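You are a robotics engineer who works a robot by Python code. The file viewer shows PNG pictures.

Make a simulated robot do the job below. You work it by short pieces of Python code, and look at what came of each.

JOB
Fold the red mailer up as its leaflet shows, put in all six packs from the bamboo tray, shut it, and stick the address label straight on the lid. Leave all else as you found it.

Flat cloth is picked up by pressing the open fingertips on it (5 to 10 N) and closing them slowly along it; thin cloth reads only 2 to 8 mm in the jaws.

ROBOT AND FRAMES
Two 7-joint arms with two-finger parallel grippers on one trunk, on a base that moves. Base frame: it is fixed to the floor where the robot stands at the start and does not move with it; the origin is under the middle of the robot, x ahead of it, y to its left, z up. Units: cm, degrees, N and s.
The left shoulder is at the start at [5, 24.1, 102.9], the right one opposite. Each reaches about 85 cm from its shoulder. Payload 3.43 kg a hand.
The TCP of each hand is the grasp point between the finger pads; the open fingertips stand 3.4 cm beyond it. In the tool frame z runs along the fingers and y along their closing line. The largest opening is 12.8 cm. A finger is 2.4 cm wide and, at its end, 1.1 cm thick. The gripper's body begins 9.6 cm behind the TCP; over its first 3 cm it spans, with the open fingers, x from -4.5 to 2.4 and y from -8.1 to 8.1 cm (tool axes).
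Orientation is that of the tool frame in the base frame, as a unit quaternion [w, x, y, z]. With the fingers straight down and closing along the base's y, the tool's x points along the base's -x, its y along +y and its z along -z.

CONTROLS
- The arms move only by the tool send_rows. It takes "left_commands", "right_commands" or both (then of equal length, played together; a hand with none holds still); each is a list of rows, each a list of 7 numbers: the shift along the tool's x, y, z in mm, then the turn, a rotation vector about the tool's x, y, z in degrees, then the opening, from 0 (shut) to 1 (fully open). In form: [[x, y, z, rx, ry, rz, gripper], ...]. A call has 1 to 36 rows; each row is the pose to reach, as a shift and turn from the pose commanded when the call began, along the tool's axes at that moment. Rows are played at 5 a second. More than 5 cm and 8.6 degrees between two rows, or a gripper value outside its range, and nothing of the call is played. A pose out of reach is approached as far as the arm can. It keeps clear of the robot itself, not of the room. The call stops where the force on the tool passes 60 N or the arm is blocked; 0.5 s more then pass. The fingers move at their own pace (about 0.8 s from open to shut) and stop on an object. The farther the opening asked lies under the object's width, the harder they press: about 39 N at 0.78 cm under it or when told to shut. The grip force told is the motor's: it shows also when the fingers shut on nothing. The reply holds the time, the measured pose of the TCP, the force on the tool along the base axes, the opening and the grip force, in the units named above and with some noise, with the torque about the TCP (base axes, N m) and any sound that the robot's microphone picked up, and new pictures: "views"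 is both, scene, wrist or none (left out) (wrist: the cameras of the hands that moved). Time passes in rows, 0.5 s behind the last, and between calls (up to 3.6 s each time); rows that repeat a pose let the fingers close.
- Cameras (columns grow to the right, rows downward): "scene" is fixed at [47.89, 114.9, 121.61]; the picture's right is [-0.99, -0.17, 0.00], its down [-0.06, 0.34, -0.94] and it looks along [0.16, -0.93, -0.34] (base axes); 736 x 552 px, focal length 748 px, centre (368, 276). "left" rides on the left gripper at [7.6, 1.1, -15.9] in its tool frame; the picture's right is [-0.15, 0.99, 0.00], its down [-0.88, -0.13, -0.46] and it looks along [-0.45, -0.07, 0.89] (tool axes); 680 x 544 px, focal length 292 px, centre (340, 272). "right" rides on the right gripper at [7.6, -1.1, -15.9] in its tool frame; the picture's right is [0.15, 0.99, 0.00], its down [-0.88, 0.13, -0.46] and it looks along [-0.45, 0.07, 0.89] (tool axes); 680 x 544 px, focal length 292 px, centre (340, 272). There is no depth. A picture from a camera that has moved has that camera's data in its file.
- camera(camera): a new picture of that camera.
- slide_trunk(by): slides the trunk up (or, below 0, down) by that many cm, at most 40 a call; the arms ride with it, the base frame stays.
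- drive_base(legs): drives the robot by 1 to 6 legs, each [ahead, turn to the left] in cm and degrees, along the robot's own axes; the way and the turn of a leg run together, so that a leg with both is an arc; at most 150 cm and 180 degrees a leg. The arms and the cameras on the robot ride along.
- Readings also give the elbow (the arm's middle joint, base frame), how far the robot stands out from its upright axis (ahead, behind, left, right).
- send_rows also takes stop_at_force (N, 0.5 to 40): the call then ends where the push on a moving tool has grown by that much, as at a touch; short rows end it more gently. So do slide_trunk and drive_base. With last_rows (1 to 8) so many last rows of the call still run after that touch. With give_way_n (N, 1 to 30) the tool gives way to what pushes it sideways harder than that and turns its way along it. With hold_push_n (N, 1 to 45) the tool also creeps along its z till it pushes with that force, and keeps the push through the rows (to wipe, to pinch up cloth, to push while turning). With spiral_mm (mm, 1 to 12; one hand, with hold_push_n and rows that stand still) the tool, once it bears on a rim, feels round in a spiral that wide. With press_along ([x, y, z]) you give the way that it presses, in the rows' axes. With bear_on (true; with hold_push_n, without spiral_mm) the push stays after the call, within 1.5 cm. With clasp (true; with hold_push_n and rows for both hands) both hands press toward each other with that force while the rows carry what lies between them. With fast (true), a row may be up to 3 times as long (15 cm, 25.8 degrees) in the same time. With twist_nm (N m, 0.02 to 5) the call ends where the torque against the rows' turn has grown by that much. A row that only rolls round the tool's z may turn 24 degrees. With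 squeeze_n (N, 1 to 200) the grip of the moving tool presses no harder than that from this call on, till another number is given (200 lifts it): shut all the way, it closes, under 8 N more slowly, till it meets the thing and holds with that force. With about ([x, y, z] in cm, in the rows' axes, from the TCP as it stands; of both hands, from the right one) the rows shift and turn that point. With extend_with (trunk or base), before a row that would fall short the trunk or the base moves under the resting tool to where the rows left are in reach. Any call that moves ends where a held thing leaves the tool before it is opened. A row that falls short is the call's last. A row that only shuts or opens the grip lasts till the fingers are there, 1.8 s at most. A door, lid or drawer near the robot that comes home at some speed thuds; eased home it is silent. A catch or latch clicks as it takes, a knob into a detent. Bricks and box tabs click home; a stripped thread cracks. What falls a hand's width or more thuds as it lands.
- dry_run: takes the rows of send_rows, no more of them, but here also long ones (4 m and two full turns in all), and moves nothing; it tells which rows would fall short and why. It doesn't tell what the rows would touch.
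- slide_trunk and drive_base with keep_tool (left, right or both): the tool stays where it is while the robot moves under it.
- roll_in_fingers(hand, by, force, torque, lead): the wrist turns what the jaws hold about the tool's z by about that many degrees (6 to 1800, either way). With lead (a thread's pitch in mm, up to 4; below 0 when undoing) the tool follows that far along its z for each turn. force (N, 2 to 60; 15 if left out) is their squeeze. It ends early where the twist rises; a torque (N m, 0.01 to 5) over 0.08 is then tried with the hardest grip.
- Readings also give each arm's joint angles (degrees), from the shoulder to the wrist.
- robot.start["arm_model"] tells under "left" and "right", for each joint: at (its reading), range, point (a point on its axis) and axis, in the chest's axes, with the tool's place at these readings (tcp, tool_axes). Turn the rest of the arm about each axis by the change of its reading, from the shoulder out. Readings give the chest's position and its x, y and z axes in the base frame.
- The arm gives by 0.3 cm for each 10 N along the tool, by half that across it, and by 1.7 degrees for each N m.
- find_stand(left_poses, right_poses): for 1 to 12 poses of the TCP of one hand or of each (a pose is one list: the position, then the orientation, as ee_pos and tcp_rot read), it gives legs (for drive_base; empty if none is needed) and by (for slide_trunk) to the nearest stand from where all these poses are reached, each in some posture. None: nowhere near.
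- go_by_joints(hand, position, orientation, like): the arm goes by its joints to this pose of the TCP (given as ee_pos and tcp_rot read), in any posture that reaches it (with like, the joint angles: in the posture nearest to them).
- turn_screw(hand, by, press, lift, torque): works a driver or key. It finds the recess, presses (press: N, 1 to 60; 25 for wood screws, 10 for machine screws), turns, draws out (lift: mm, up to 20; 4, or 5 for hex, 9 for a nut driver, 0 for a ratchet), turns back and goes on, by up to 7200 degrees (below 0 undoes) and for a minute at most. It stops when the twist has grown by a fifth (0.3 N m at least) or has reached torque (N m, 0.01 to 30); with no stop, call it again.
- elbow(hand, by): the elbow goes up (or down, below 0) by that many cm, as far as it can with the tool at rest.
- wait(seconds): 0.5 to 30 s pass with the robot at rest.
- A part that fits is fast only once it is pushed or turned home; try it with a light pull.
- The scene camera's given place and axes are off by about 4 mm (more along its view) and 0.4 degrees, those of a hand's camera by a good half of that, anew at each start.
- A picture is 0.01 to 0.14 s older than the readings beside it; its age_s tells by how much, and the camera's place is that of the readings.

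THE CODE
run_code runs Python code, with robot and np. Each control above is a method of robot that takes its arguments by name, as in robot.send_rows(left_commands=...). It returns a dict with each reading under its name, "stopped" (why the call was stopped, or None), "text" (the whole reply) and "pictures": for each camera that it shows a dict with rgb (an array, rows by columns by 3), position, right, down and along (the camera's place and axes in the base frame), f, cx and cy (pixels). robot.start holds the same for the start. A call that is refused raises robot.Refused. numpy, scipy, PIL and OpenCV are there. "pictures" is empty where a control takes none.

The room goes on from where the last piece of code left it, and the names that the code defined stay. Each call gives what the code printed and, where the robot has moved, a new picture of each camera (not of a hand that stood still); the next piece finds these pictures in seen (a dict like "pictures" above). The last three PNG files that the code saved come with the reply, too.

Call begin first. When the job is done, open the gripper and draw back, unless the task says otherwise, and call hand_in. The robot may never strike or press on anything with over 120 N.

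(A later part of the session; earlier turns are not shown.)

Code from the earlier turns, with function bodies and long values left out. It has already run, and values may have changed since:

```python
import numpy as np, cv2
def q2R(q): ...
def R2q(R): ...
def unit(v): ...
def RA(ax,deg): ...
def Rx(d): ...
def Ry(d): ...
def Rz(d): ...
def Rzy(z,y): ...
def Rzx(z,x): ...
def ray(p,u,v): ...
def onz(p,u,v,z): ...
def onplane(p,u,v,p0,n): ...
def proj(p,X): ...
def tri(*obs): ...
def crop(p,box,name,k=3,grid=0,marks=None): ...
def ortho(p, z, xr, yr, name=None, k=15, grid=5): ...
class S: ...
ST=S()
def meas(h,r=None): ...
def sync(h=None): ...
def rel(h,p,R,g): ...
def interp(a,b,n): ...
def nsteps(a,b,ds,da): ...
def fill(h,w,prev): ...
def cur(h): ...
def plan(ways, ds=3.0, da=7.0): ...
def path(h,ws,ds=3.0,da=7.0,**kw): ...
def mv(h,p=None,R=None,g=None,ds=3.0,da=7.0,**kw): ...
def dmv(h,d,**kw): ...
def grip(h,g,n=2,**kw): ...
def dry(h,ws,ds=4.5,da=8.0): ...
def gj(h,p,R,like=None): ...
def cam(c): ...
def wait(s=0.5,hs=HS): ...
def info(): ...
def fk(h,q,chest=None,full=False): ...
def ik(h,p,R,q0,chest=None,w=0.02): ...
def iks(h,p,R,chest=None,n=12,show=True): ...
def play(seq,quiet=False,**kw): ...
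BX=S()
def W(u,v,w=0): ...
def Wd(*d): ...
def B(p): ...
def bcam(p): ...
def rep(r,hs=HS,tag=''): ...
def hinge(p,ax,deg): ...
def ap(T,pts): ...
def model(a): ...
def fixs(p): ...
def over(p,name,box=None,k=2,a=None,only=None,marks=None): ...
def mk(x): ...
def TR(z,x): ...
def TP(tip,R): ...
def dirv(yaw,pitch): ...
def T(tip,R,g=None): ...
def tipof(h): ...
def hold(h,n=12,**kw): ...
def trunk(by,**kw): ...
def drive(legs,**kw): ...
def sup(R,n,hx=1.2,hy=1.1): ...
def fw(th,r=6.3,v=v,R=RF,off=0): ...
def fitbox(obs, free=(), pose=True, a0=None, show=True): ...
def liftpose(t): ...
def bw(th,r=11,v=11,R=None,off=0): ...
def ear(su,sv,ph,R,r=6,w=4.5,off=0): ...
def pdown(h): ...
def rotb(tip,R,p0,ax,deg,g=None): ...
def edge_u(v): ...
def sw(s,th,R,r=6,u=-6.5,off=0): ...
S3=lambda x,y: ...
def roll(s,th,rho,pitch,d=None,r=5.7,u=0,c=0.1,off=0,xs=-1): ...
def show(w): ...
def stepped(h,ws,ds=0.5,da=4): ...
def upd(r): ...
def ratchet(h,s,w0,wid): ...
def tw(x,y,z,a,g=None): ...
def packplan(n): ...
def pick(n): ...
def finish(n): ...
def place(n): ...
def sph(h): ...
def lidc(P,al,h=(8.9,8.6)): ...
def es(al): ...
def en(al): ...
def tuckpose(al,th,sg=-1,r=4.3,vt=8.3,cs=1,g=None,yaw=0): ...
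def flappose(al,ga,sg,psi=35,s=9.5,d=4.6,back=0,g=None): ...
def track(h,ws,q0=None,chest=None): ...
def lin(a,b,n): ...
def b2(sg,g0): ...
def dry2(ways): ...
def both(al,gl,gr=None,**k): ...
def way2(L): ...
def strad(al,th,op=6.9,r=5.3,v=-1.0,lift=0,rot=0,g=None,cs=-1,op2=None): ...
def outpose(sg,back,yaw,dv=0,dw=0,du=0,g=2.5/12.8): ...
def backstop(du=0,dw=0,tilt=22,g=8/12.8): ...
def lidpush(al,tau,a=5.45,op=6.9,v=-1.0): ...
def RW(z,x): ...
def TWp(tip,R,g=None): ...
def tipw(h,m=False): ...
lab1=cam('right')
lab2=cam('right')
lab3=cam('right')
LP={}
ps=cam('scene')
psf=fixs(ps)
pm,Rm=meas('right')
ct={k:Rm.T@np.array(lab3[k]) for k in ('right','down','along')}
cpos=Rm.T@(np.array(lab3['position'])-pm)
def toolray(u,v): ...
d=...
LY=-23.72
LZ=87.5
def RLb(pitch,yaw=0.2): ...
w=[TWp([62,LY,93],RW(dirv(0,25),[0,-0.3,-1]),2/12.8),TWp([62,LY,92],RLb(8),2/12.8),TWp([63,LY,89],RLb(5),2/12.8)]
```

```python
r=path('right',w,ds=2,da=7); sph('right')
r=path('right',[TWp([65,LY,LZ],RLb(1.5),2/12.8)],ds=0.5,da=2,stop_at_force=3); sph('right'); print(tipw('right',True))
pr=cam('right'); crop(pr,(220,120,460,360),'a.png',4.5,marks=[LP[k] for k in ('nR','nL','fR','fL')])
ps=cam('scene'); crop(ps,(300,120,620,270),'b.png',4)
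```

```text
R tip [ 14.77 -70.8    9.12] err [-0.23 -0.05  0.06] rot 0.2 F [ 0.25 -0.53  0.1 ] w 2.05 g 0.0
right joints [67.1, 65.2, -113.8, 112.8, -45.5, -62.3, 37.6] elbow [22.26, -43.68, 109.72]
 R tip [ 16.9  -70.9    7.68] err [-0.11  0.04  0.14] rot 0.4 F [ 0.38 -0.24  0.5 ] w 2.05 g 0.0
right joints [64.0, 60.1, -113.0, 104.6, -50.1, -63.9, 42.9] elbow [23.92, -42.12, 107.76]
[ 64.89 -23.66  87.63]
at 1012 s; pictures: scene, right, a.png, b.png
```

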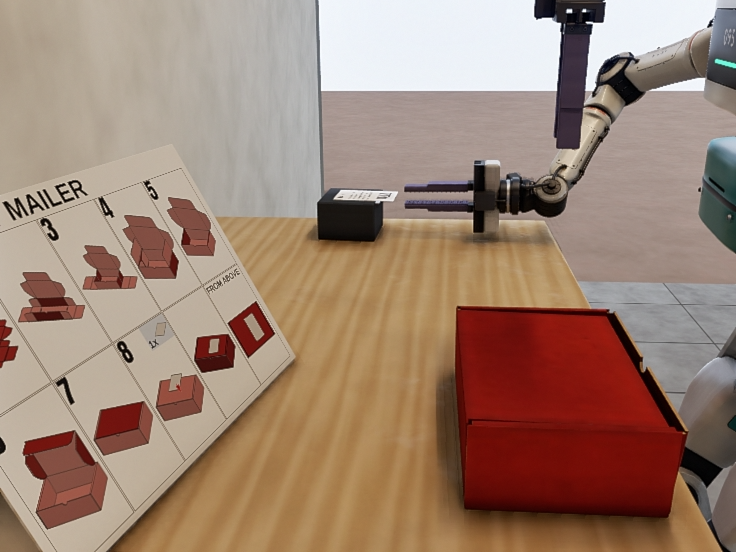

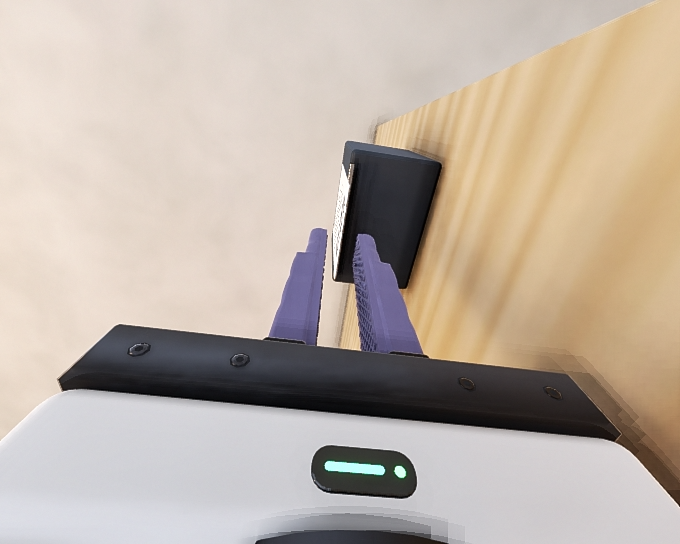

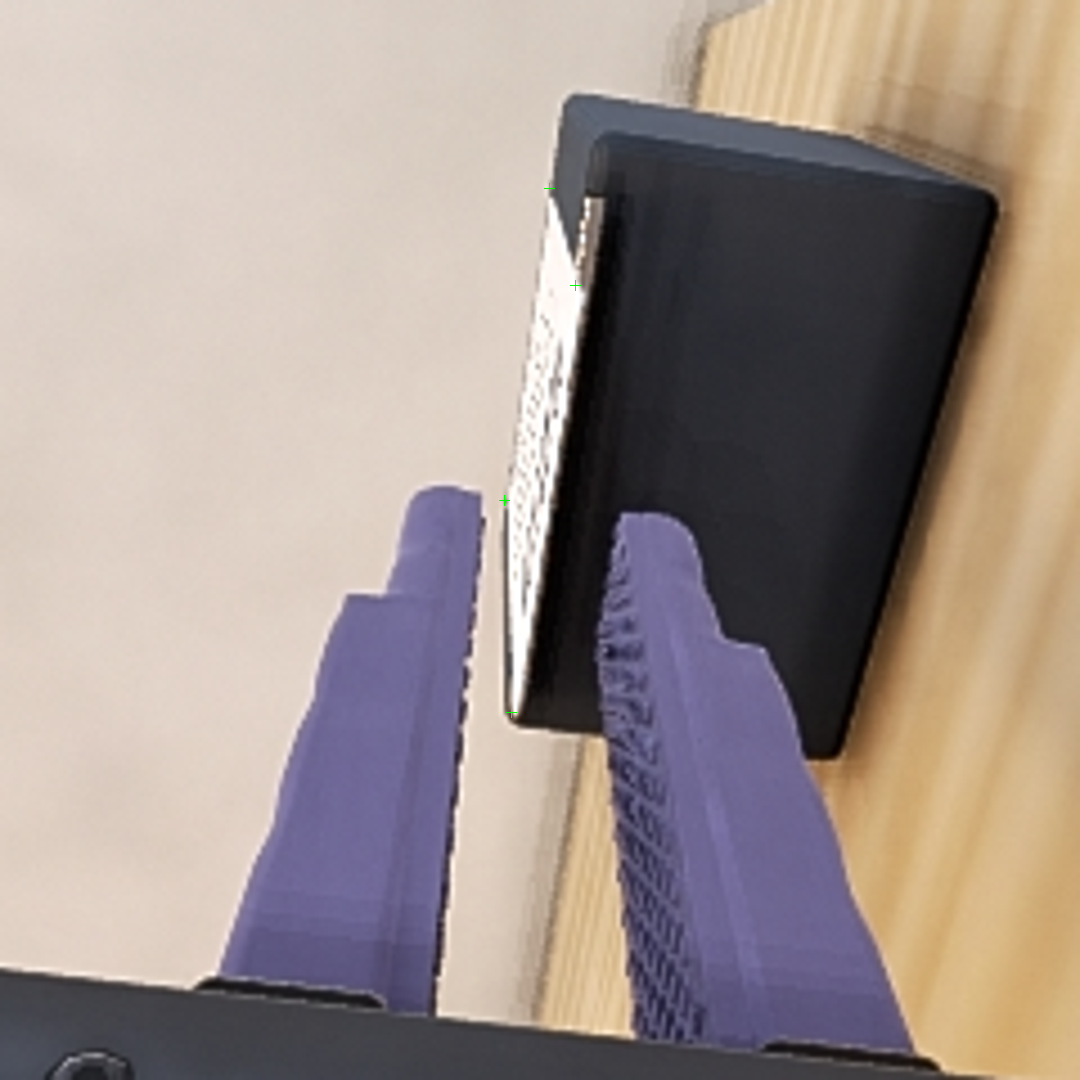

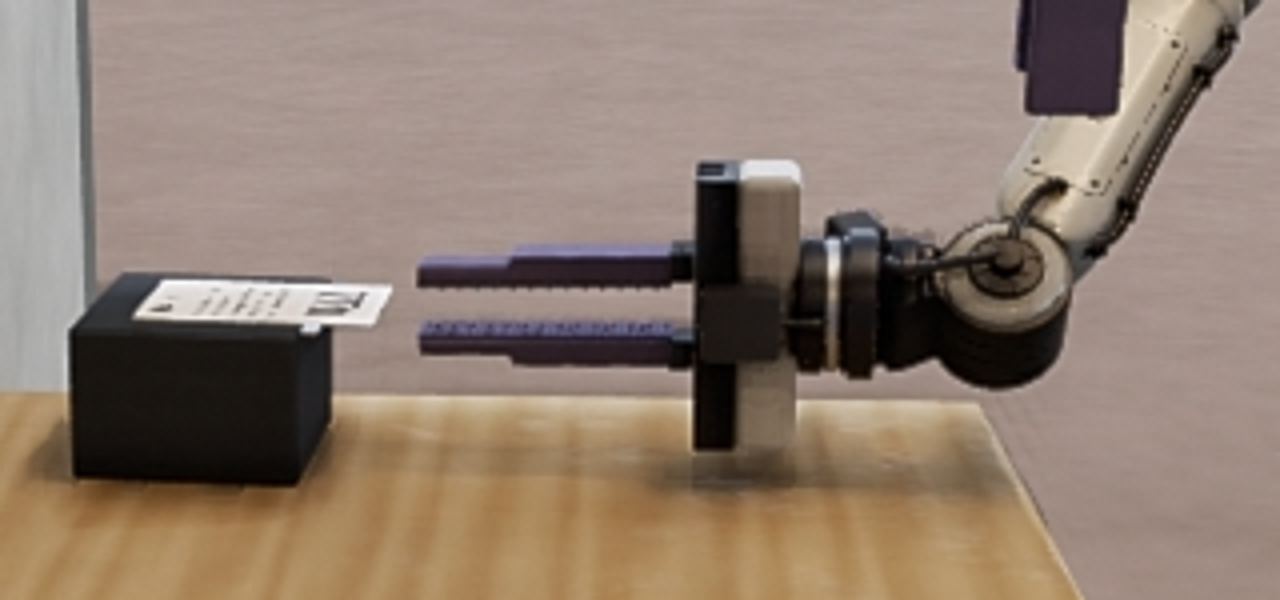

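```python
r=path('right',[TWp([66,LY,LZ-0.08],RLb(0.3)),TWp([68.6,LY,LZ-0.08],RLb(0.3))],ds=0.4,da=1,stop_at_force=3); print(tipw('right',True),meas('right')[1].round(3))
if not r['bad']:
    dz=LZ-tipw('right',True)[2]; print('dz',dz)
    if abs(dz)>0.08: dmv('right',[0,0,dz]); print(tipw('right',True))
    r=grip('right',0,8,squeeze_n=15); wait(0.5,['right']); print(ST.last['right_wrist_torque'],tipw('right',True))
pr=cam('right'); crop(pr,(220,120,460,360),'a.png',4.5,marks=[LP[k] for k in ('nR','nL','fR','fL')])
ps=cam('scene'); crop(ps,(300,140,500,260),'b.png',6)
```

```text
R tip [ 20.3  -71.2    7.65] err [-0.29  0.05  0.18] rot 0.3 F [0.11 0.09 0.  ] w 2.05 g 0.0
[ 68.31 -23.65  87.6 ] [[ 0.01 -0.01  1.  ]
 [-1.   -0.    0.01]
 [ 0.   -1.   -0.01]]
dz -0.09957333109339572
 R tip [ 20.38 -71.24   7.65] err [-0.21  0.02  0.28] rot 0.3 F [-0.52 -0.15 -0.4 ] w 2.05 g 0.0
[ 68.39 -23.68  87.6 ]
 R tip [ 20.41 -71.08   7.62] err [-0.19  0.18  0.24] rot 0.3 F [-0.04  0.61  2.5 ] w 0.09 g 1.1
 R tip [ 20.41 -71.08   7.62] err [-0.19  0.18  0.24] rot 0.3 F [-0.16  0.42  1.8 ] w 0.09 g 1.0
[-0.02, -0.04, -0.01] [ 68.41 -23.52  87.57]
at 1019 s; pictures: scene, right, a.png, b.png
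```

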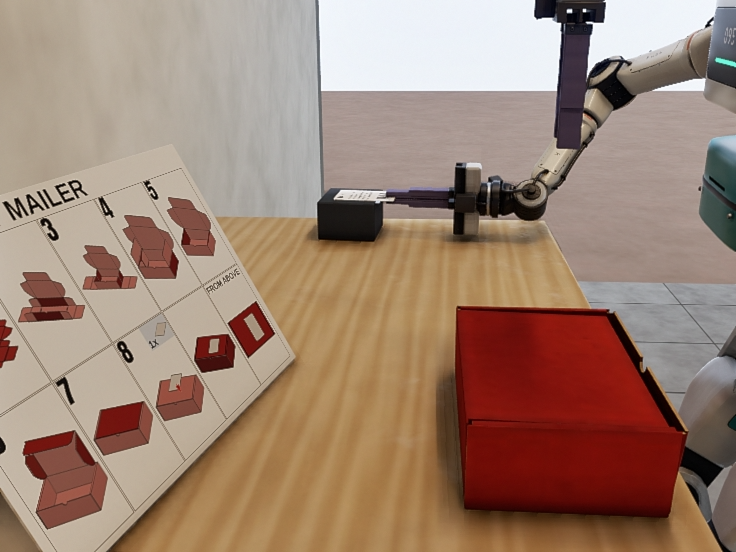

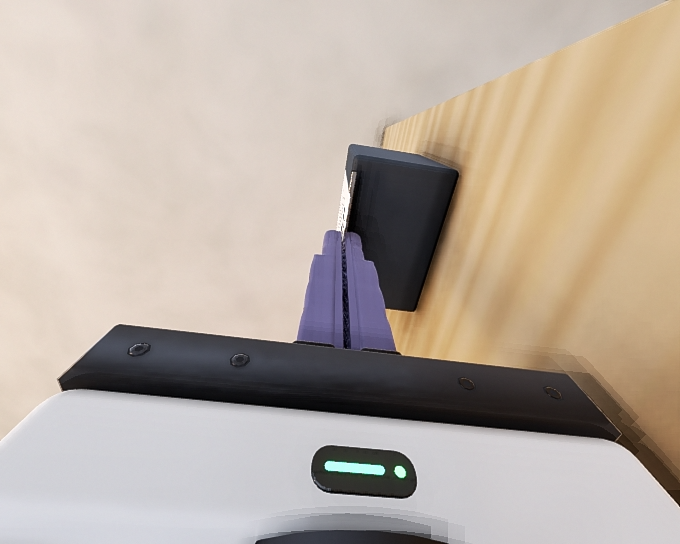

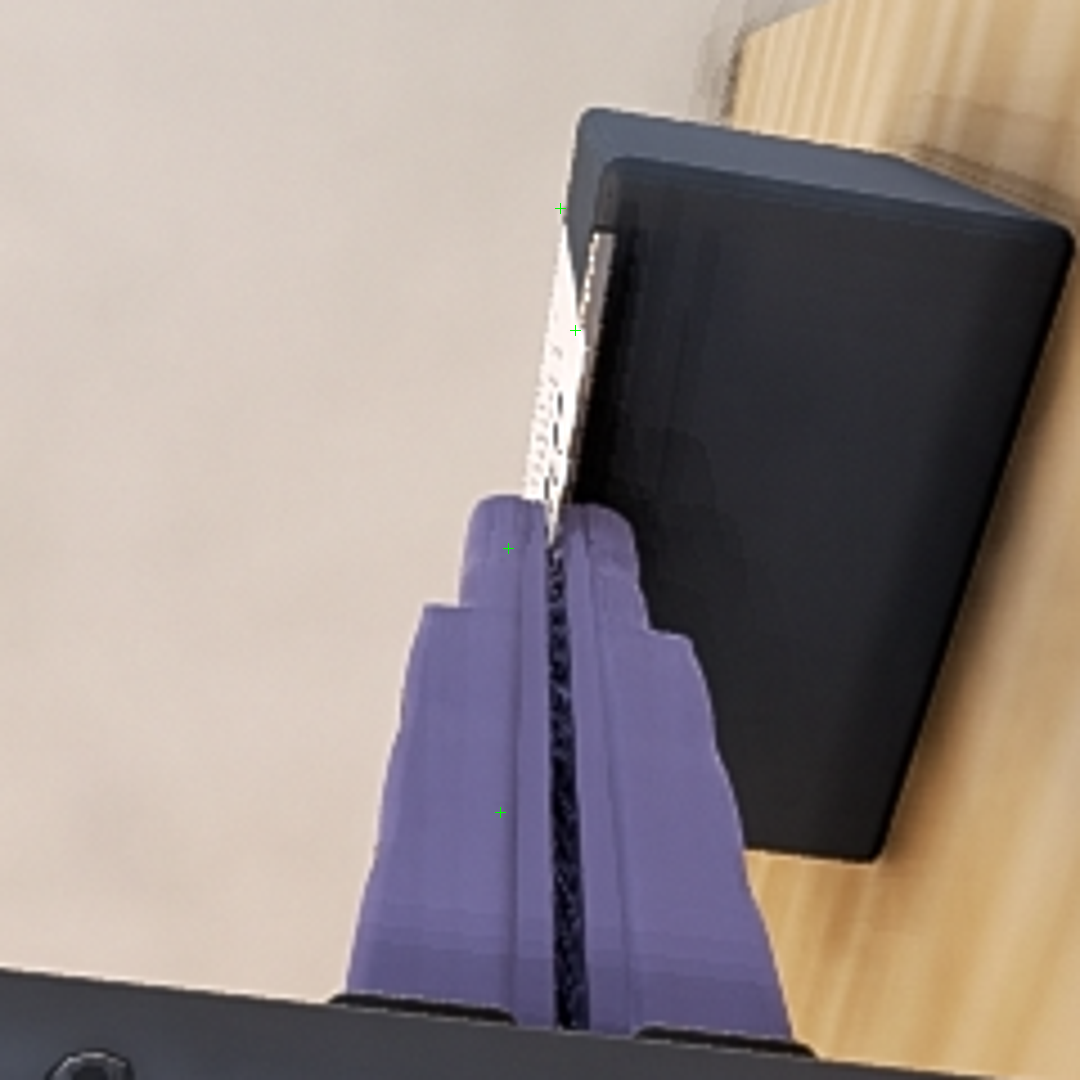

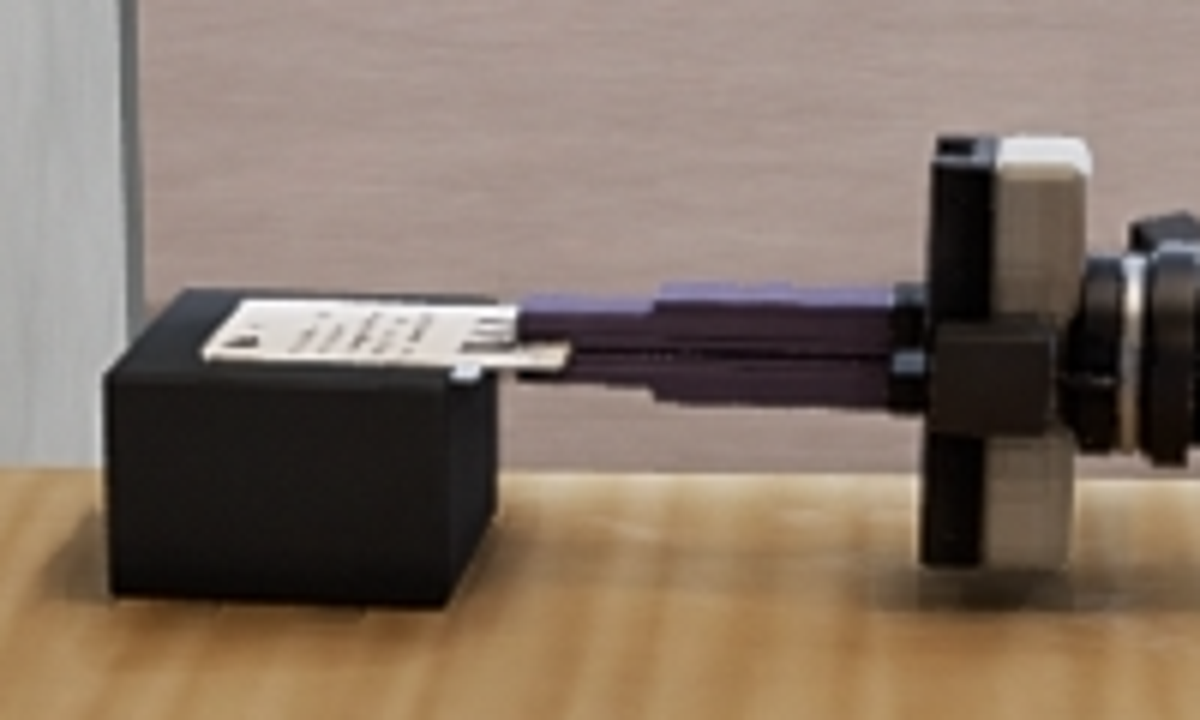

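```python
r=grip('right',0,6,squeeze_n=200); wait(0.5,['right']); print(ST.last['right_wrist_torque'],tipw('right',True))
pm,Rm=meas('right'); LT0={k:Rm.T@(LP[k]-pm) for k in ('nR','nL','fR','fL')}
for k in LT0: print(k,LT0[k].round(2))
```

```text
R tip [ 20.41 -71.08   7.62] err [-0.19  0.18  0.24] rot 0.3 F [-0.07  0.31  1.7 ] w 0.09 g 1.1
 R tip [ 20.41 -71.08   7.62] err [-0.19  0.18  0.24] rot 0.3 F [-0.68  0.26  2.4 ] w 0.09 g 0.7
[0.02, -0.05, -0.02] [ 68.41 -23.52  87.57]
nR [4.04 0.07 1.77]
nL [-3.64  0.1   1.78]
fR [ 4.14  0.01 13.34]
fL [-3.62 -0.02 13.33]
at 1021 s; pictures: scene
```

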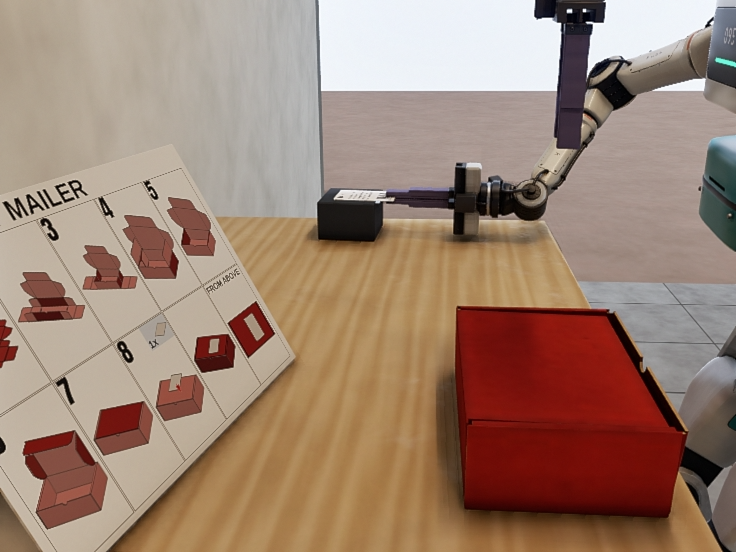

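```python
r=grip('right',1.2/12.8,4,squeeze_n=200); print(tipw('right',True))
dmv('right',[0,0,0.06])
r=grip('right',0,8); wait(0.5,['right']); print(ST.last['right_wrist_torque'],tipw('right',True)); print(ST.last['text'])
```

```text
R tip [ 20.25 -71.25   7.4 ] err [-0.34  0.    0.02] rot 0.3 F [-0.7   0.06 -0.6 ] w 1.18 g 0.2
[ 68.26 -23.7   87.35]
 R tip [ 20.5  -71.34   7.62] err [-0.08 -0.06  0.18] rot 0.2 F [0.62 0.14 0.8 ] w 1.18 g 0.1
 R tip [ 20.5  -71.33   7.64] err [-0.08 -0.05  0.2 ] rot 0.2 F [ 0.18 -0.22  0.1 ] w 0.0 g 36.5
 R tip [ 20.5  -71.33   7.64] err [-0.08 -0.05  0.2 ] rot 0.2 F [0.42 0.16 0.9 ] w 0.0 g 36.6
[-0.05, -0.04, 0.0] [ 68.52 -23.76  87.59]
clock: 1025.1
left_ee_pos: [40.3, 27.72, 110.43]
left_tcp_rot: [0.0, 0.012, 1.0, 0.001]
left_force: [-0.2, -0.4, 0.5]
left_mean force: [0.35, -0.02, 0.13]
left_wrist_torque: [0.0, 0.0, 0.0]
left_width: 6.41
left_finger_force: 0.1
left_joint angles: [145.9, 44.4, -121.4, 115.6, 128.3, -85.9, 57.4]
left_elbow: [23.24, 52.2, 135.11]
right_ee_pos: [65.12, -23.78, 87.6]
right_tcp_rot: [-0.501, 0.502, -0.499, 0.498]
right_force: [0.4, 0.2, 0.9]
right_mean force: [0.55, -0.01, 0.43]
right_wrist_torque: [-0.05, -0.04, 0.0]
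right_width: 0.0
right_finger_force: 36.6
right_joint angles: [64.5, 55.3, -112.0, 96.2, -50.3, -61.7, 46.1]
right_elbow: [26.05, -40.65, 107.26]
trunk travel left (down, up): [-33.4, 6.7]
robot x, y, heading: [4.4, 7.44, 0.1]
stands out: [64.2, 28.0, 51.6, 55.5]
chest position: [4.23, 7.97, 116.28]
chest axes: [[1.0, -0.0013, 0.0], [0.0013, 1.0, 0.0], [0.0, 0.0, 1.0]]
at 1025 s; pictures: scene
```

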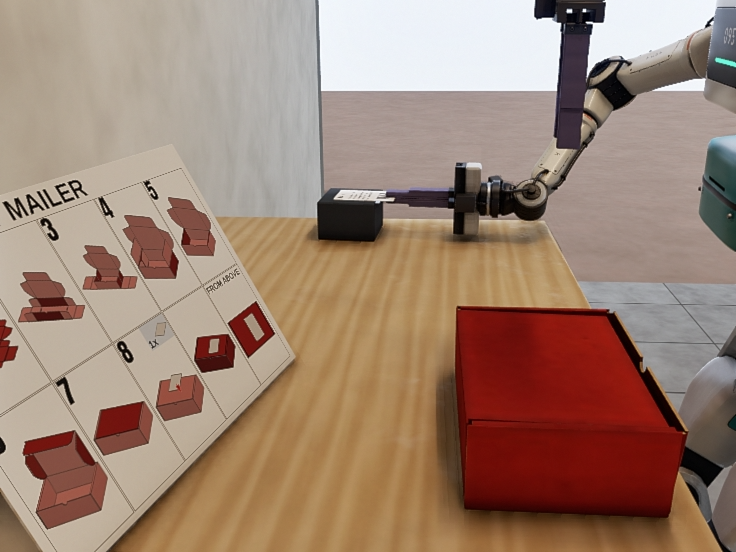

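```python
pm,Rm=meas('right'); LT0={k:Rm.T@(LP[k]-pm) for k in ('nR','nL','fR','fL')}
def labw(r=None):
    pm,Rm=meas('right',r); return [pm+Rm@LT0[k] for k in ('nR','nL','fL','fR')]
r=dmv('right',[-1.5,0,0.5],ds=0.15,stop_at_force=8); wait(0.5,['right']); print(ST.last['right_wrist_torque'])
pr=cam('right'); crop(pr,(220,120,460,360),'a.png',4.5,marks=labw())
ps=cam('scene'); crop(fixs(ps),(300,140,500,260),'b.png',6,marks=labw())
```

```text
R tip [ 18.97 -71.09   8.17] err [-0.13  0.04  0.23] rot 0.2 F [-0.45  0.54 -0.2 ] w 0.0 g 36.6
 R tip [ 18.97 -71.09   8.15] err [-0.13  0.04  0.21] rot 0.2 F [ 0.06 -0.41 -0.9 ] w 0.0 g 36.5
[0.0, 0.0, -0.03]
at 1028 s; pictures: scene, right, a.png, b.png
```

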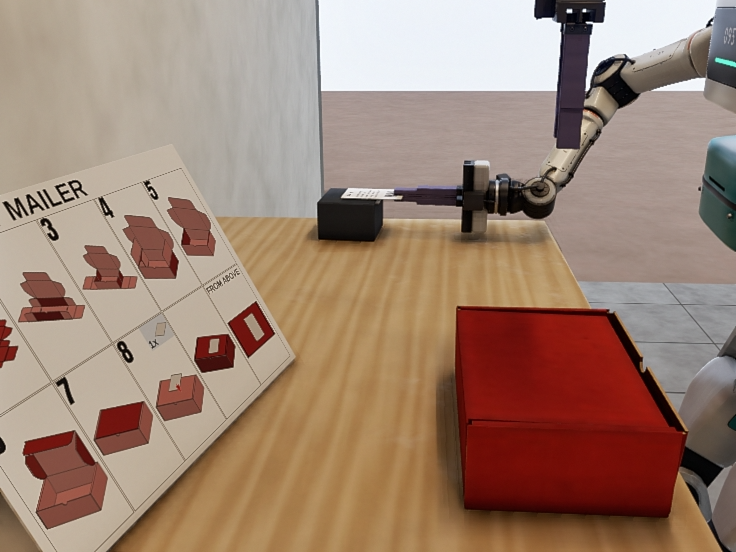

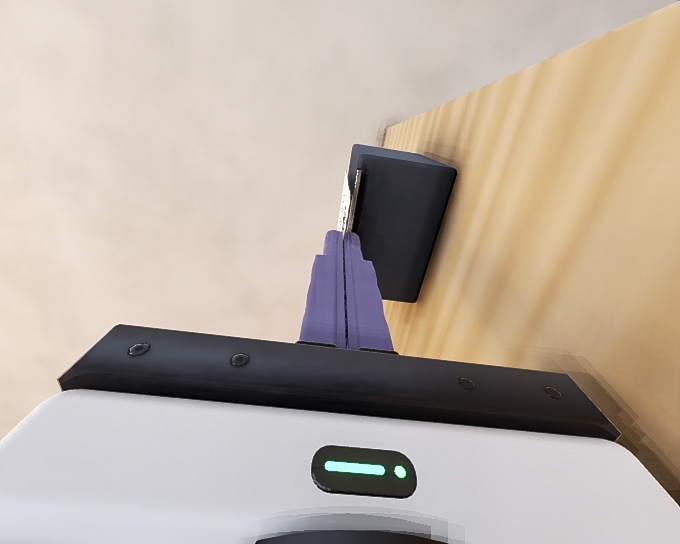

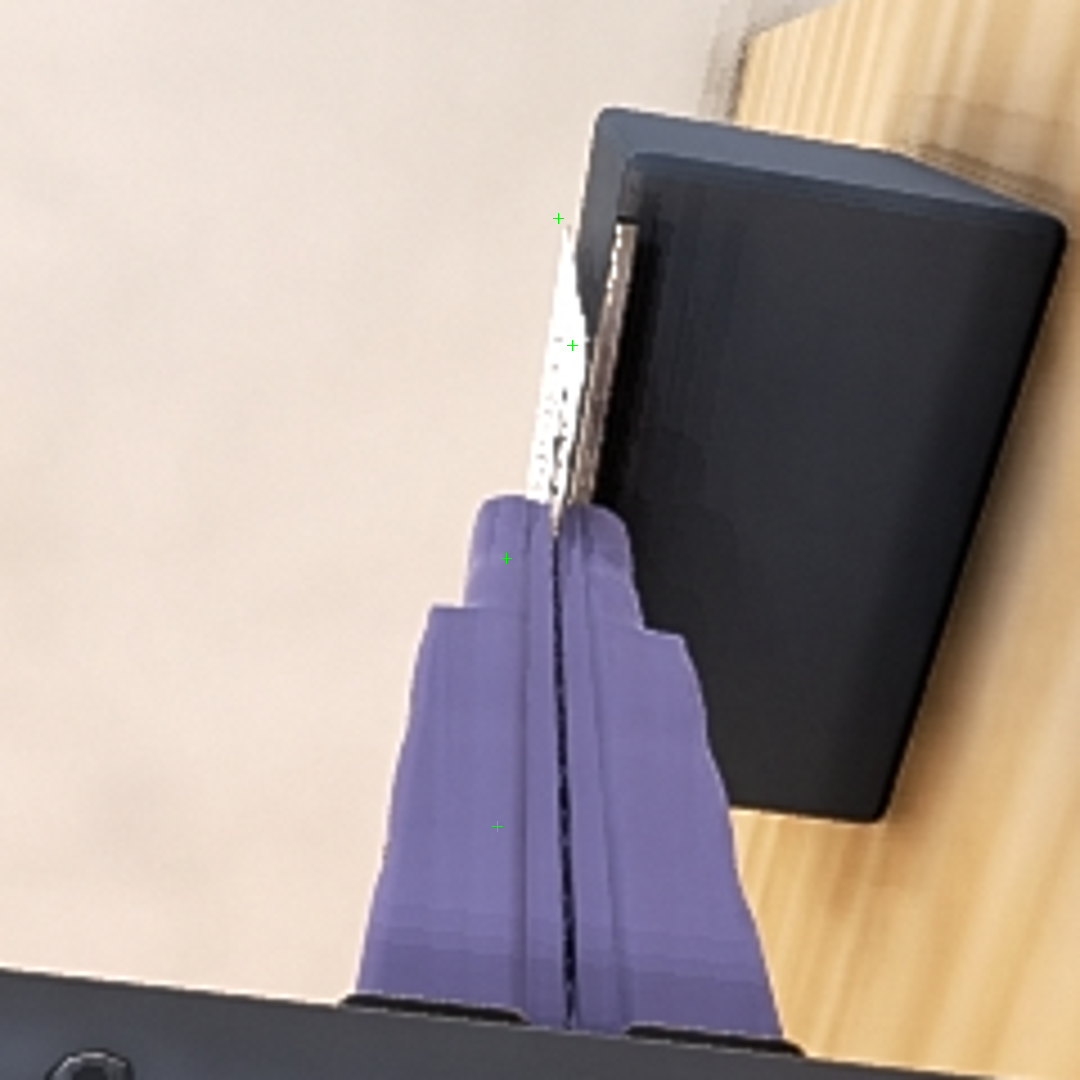

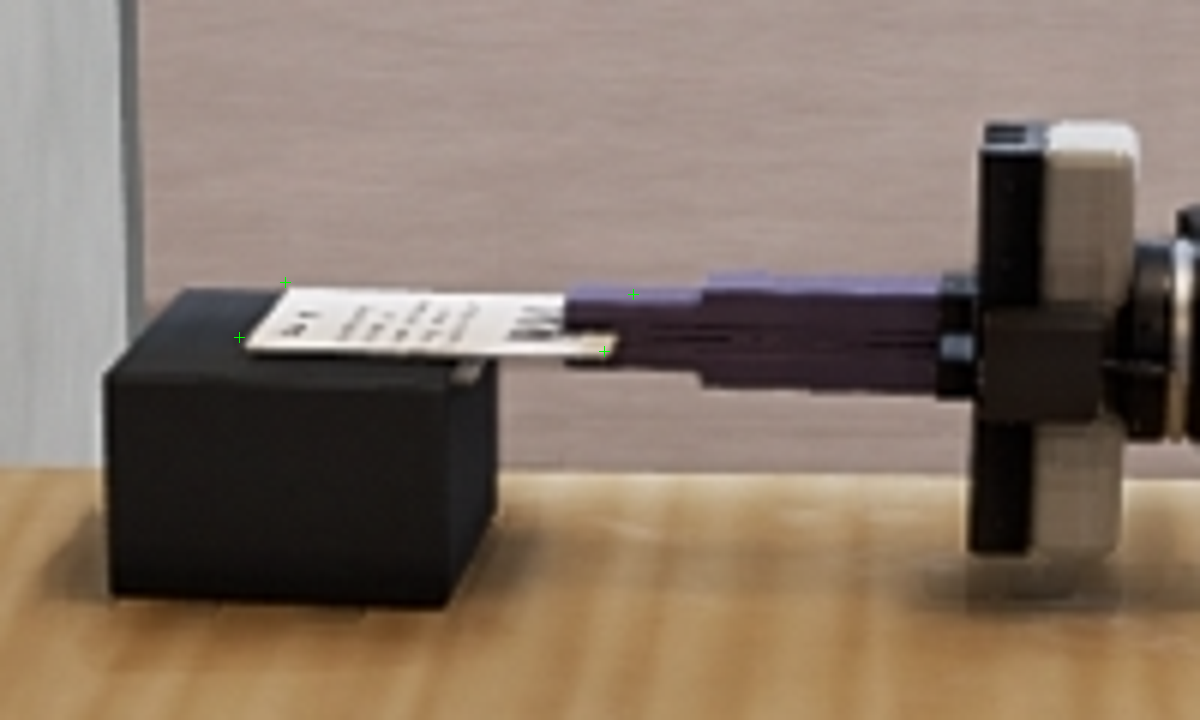

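```python
r=path('right',[TWp([64,LY,91],RLb(0.3))],ds=1,stop_at_force=5)
w=[TWp([60,-18,100],RLb(8)),TWp([56,-10,103],RLb(12))]
dry('right',w); r=path('right',w,ds=2,da=6); sph('right'); info()
ps=cam('scene'); crop(fixs(ps),(330,40,600,220),'b.png',4,marks=labw())
```

```text
R tip [ 15.78 -70.72  11.29] err [-0.24  0.12  0.23] rot 0.2 F [-0.57  0.35  0.1 ] w 0.0 g 36.6
right hand would fall short: row 2 (row 2: joint 4 at its end (1 is at the shoulder); short by 0.6 cm and 0.0 degrees; the last pose is in reach with the trunk moved by 5.0 cm; with extend_with the robot looks for a place from which the rows are in reach)
 R tip [  9.51 -57.1   22.86] err [ 0.26 -0.61 -0.21] rot 0.4 F [ 0.77 -0.37  0.3 ] w 0.0 g 36.2
   !! right hand out of reach, approached as far as the arm can: row 11 (row 11: joint 4 at its end (1 is at the shoulder); short by 0.9 cm and 0.0 degrees)
right joints [82.2, 54.2, -104.2, 143.9, -7.7, -89.7, 8.1] elbow [28.22, -40.32, 113.21]
clock 1033.0
left_joint angles [145.9, 44.4, -121.4, 115.6, 128.4, -85.9, 57.4]
left_elbow [23.24, 52.2, 135.11]
right_joint angles [82.2, 54.2, -104.2, 143.9, -7.7, -89.7, 8.1]
right_elbow [28.22, -40.32, 113.21]
trunk travel left (down, up) [-33.4, 6.7]
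robot x, y, heading [4.4, 7.44, 0.1]
chest position [4.23, 7.95, 116.27]
stands out [52.2, 28.0, 51.6, 54.5]
at 1033 s; pictures: scene, right, b.png
```

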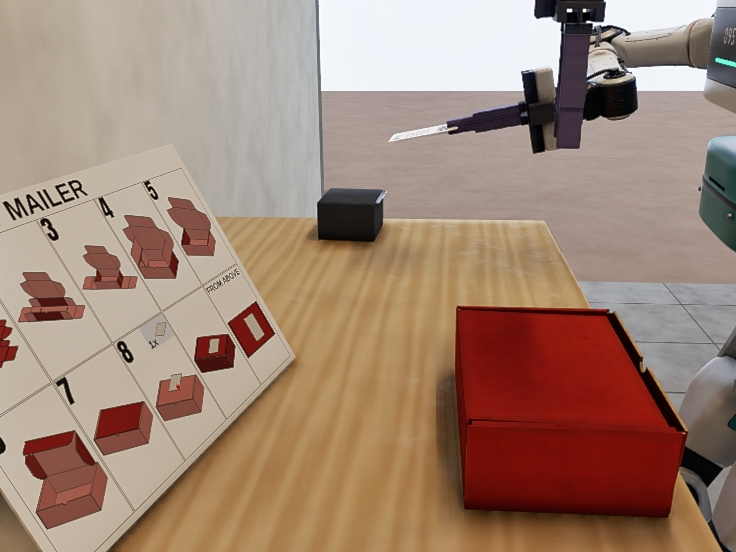

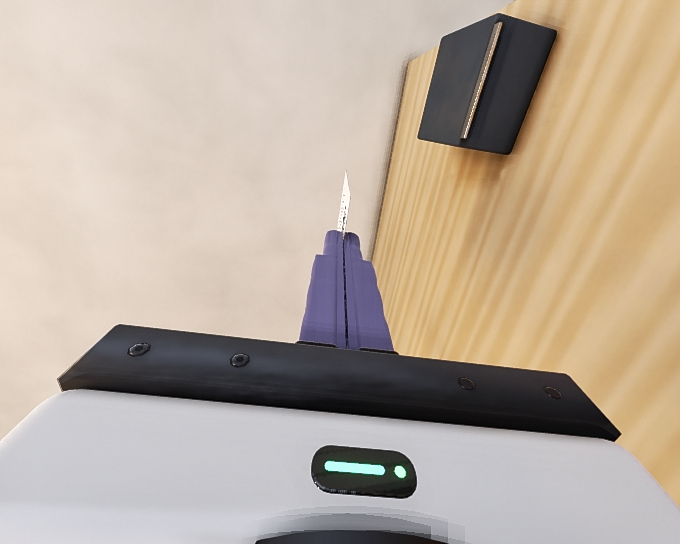

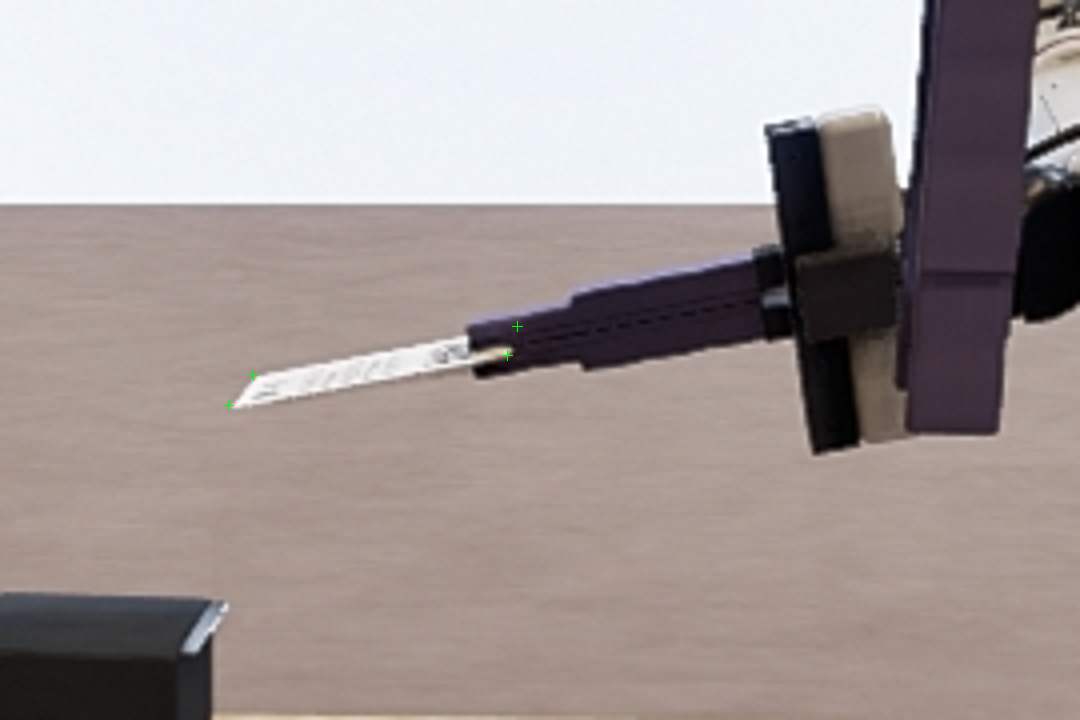

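```python
r=drive([[-17,0],[0,94.6],[37.8,0],[0,-89.4]]); info()
```

```text
L tip [-17.44  23.72  27.13] err [-18.36  39.66   0.07] rot 2.2 F [ 0.1  -0.01  0.5 ] w 6.41 g 0.0
 R tip [ -3.55 -15.45  22.91] err [-16.85  40.17   0.04] rot 1.7 F [-0.16 -0.69  0.  ] w 0.0 g 36.2
[-13.19, 46.27, 2.4]
clock 1044.2
left_joint angles [145.8, 44.5, -121.3, 115.6, 128.2, -85.9, 57.4]
left_elbow [4.16, 91.65, 134.99]
right_joint angles [81.9, 53.9, -103.9, 143.8, -7.7, -90.4, 8.1]
right_elbow [12.99, -0.87, 113.0]
trunk travel left (down, up) [-33.4, 6.7]
robot x, y, heading [-13.19, 46.27, 2.4]
chest position [-13.34, 46.22, 116.25]
stands out [52.2, 28.0, 51.6, 54.4]
at 1044 s; pictures: scene, right, left
```

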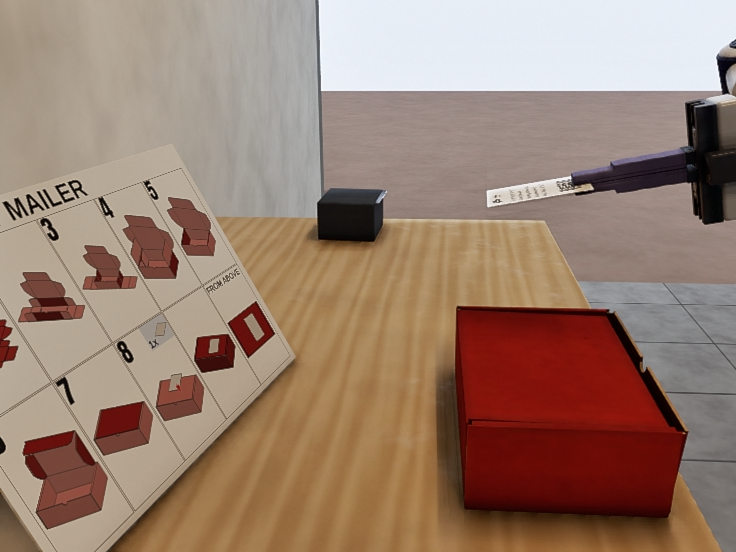

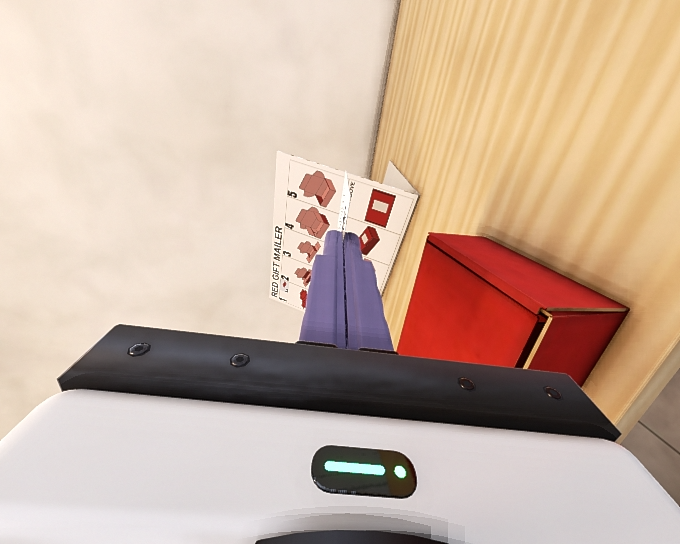

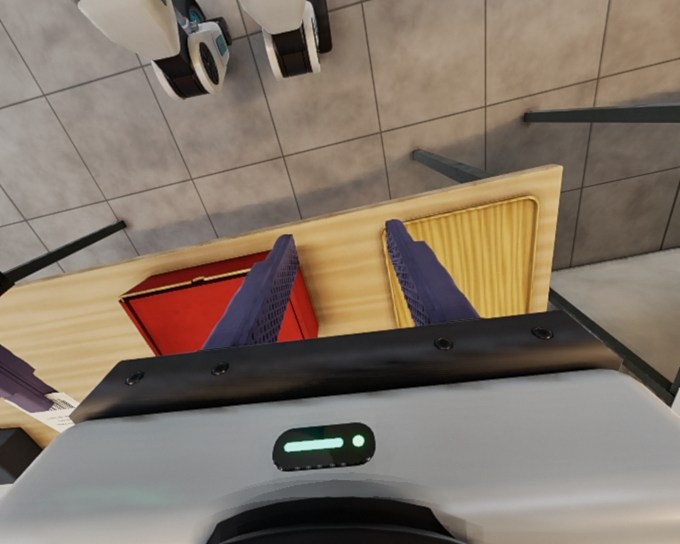

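```python
def RPin(tilt,fw=0):
    t=np.radians(tilt); z=np.array([np.sin(np.radians(fw)),-np.sin(t),-np.cos(t)]); return TR(z,[0,1,0])
w=[T([-6,16,24],TR([0,-0.1,-1],[-0.5,1,0]),1.0),T([0,2,18],RPin(8),1.0)]
dry('left',w); r=path('left',w,ds=3,da=8); sph('left')
L1=cam('left'); over(L1,'a.png',(160,0,520,350),3.2,only=('lid','sL','sR','f'))
ortho(bcam(L1),8.5,(-12,12),(-16,16),'b.png',k=36,grid=2)
```

```text
every row is in reach
 L tip [-0.08  1.95 17.91] err [-0.07 -0.05 -0.09] rot 0.1 F [-0.19  0.12 -0.4 ] w 12.75 g 0.0
left joints [108.4, 6.1, -106.2, 61.8, 117.5, -80.2, -35.0] elbow [20.21, 73.01, 125.48]
at 1047 s; pictures: scene, left, a.png, b.png
```

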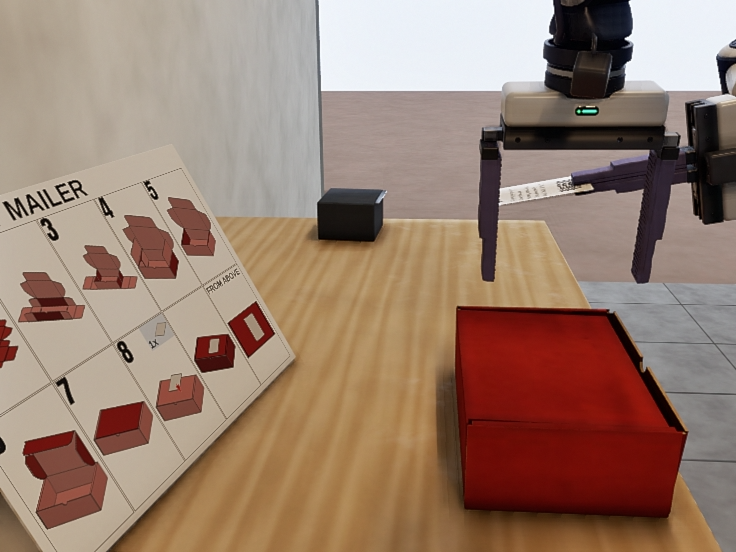

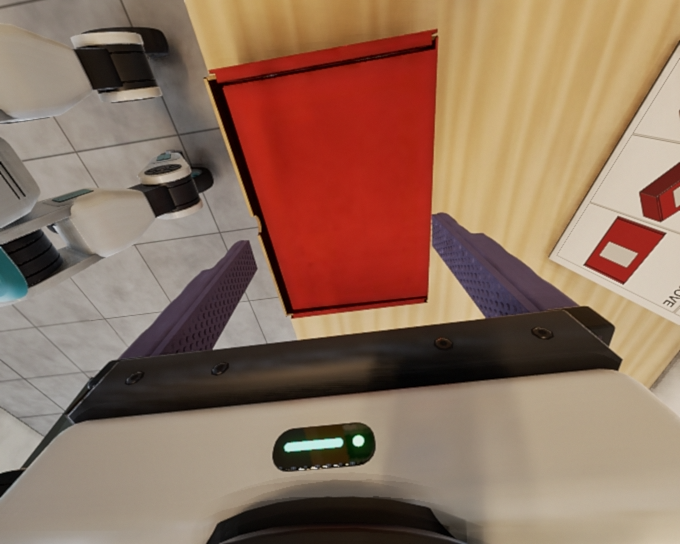

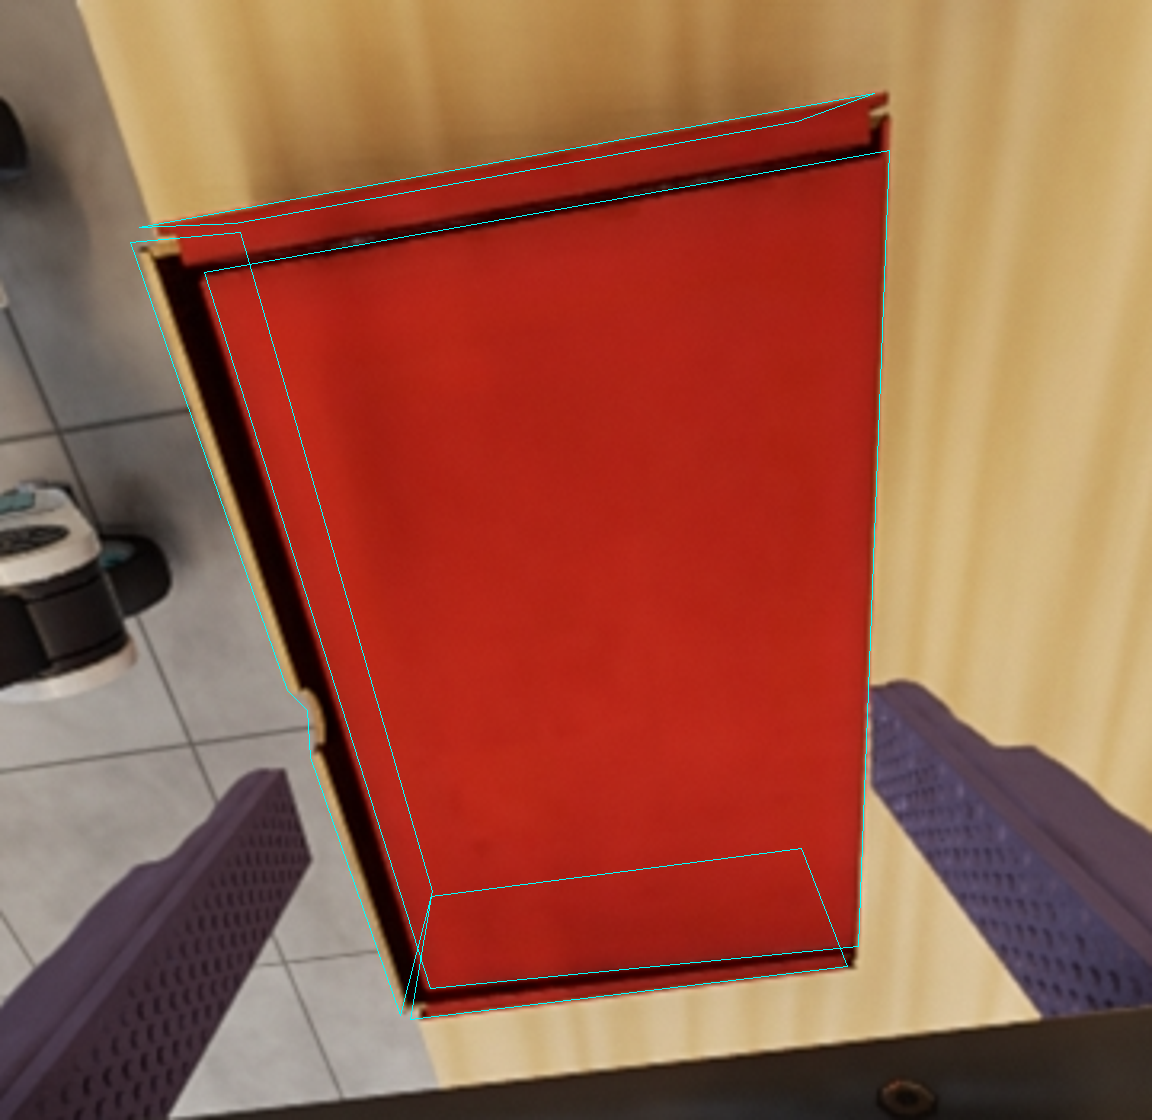

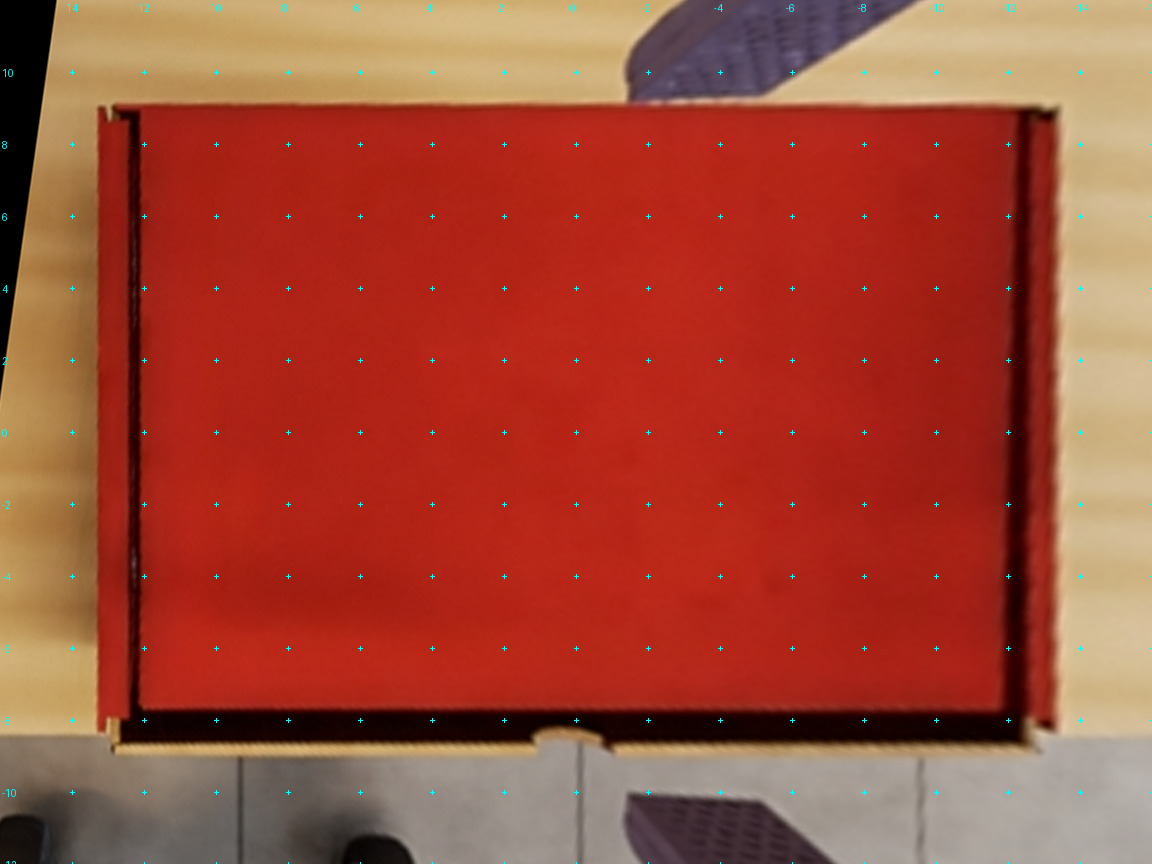

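```python
LF=(LT0['fR']+LT0['fL'])/2; print(LF, LT0)
dl=LF-(LT0['nR']+LT0['nL'])/2; LYAW=np.degrees(np.arctan2(-dl[0],dl[2])); print('label yaw in hand',LYAW)
def labpose(far,pitch=9,yaw=-0.2,g=None):
    R=Rz(BX.yaw+yaw-LYAW)@RW(dirv(0,pitch),[0,-1,0])
    return (W(*far)-R@LF,R,g)
w=[labpose([6.2,-15,12]),labpose([6.2,0,10.1])]
dry('right',w+[labpose([6.2,0,8.6]),labpose([1,0,8.6]),labpose([1,0,14])])
r=path('right',w,ds=1.5,da=5,stop_at_force=4); wait(0.5,['right']); sph('right')
L2=cam('left'); crop(L2,(200,20,460,330),'a.png',3.6,grid=10,marks=labw())
ps=cam('scene'); crop(fixs(ps),(440,260,736,450),'b.png',4,marks=labw())
```

```text
[ 0.    0.04 13.23] {'nR': array([3.81, 0.09, 1.67]), 'nL': array([-3.88,  0.13,  1.67]), 'fR': array([ 3.88,  0.06, 13.24]), 'fL': array([-3.88,  0.02, 13.22])}
label yaw in hand -0.16675984053450363
every row is in reach
 R tip [-3.61 -0.06 11.57] err [-0.11 -0.09 -0.12] rot 0.3 F [-0.28 -0.88  0.1 ] w 0.0 g 36.1
 R tip [-3.62 -0.01 11.56] err [-0.12 -0.04 -0.13] rot 0.3 F [-0.41 -1.17  0.7 ] w 0.0 g 36.3
right joints [62.3, 20.6, -108.1, 119.3, -25.6, -101.0, 11.5] elbow [18.89, 14.06, 101.97]
at 1058 s; pictures: scene, right, a.png, b.png
```

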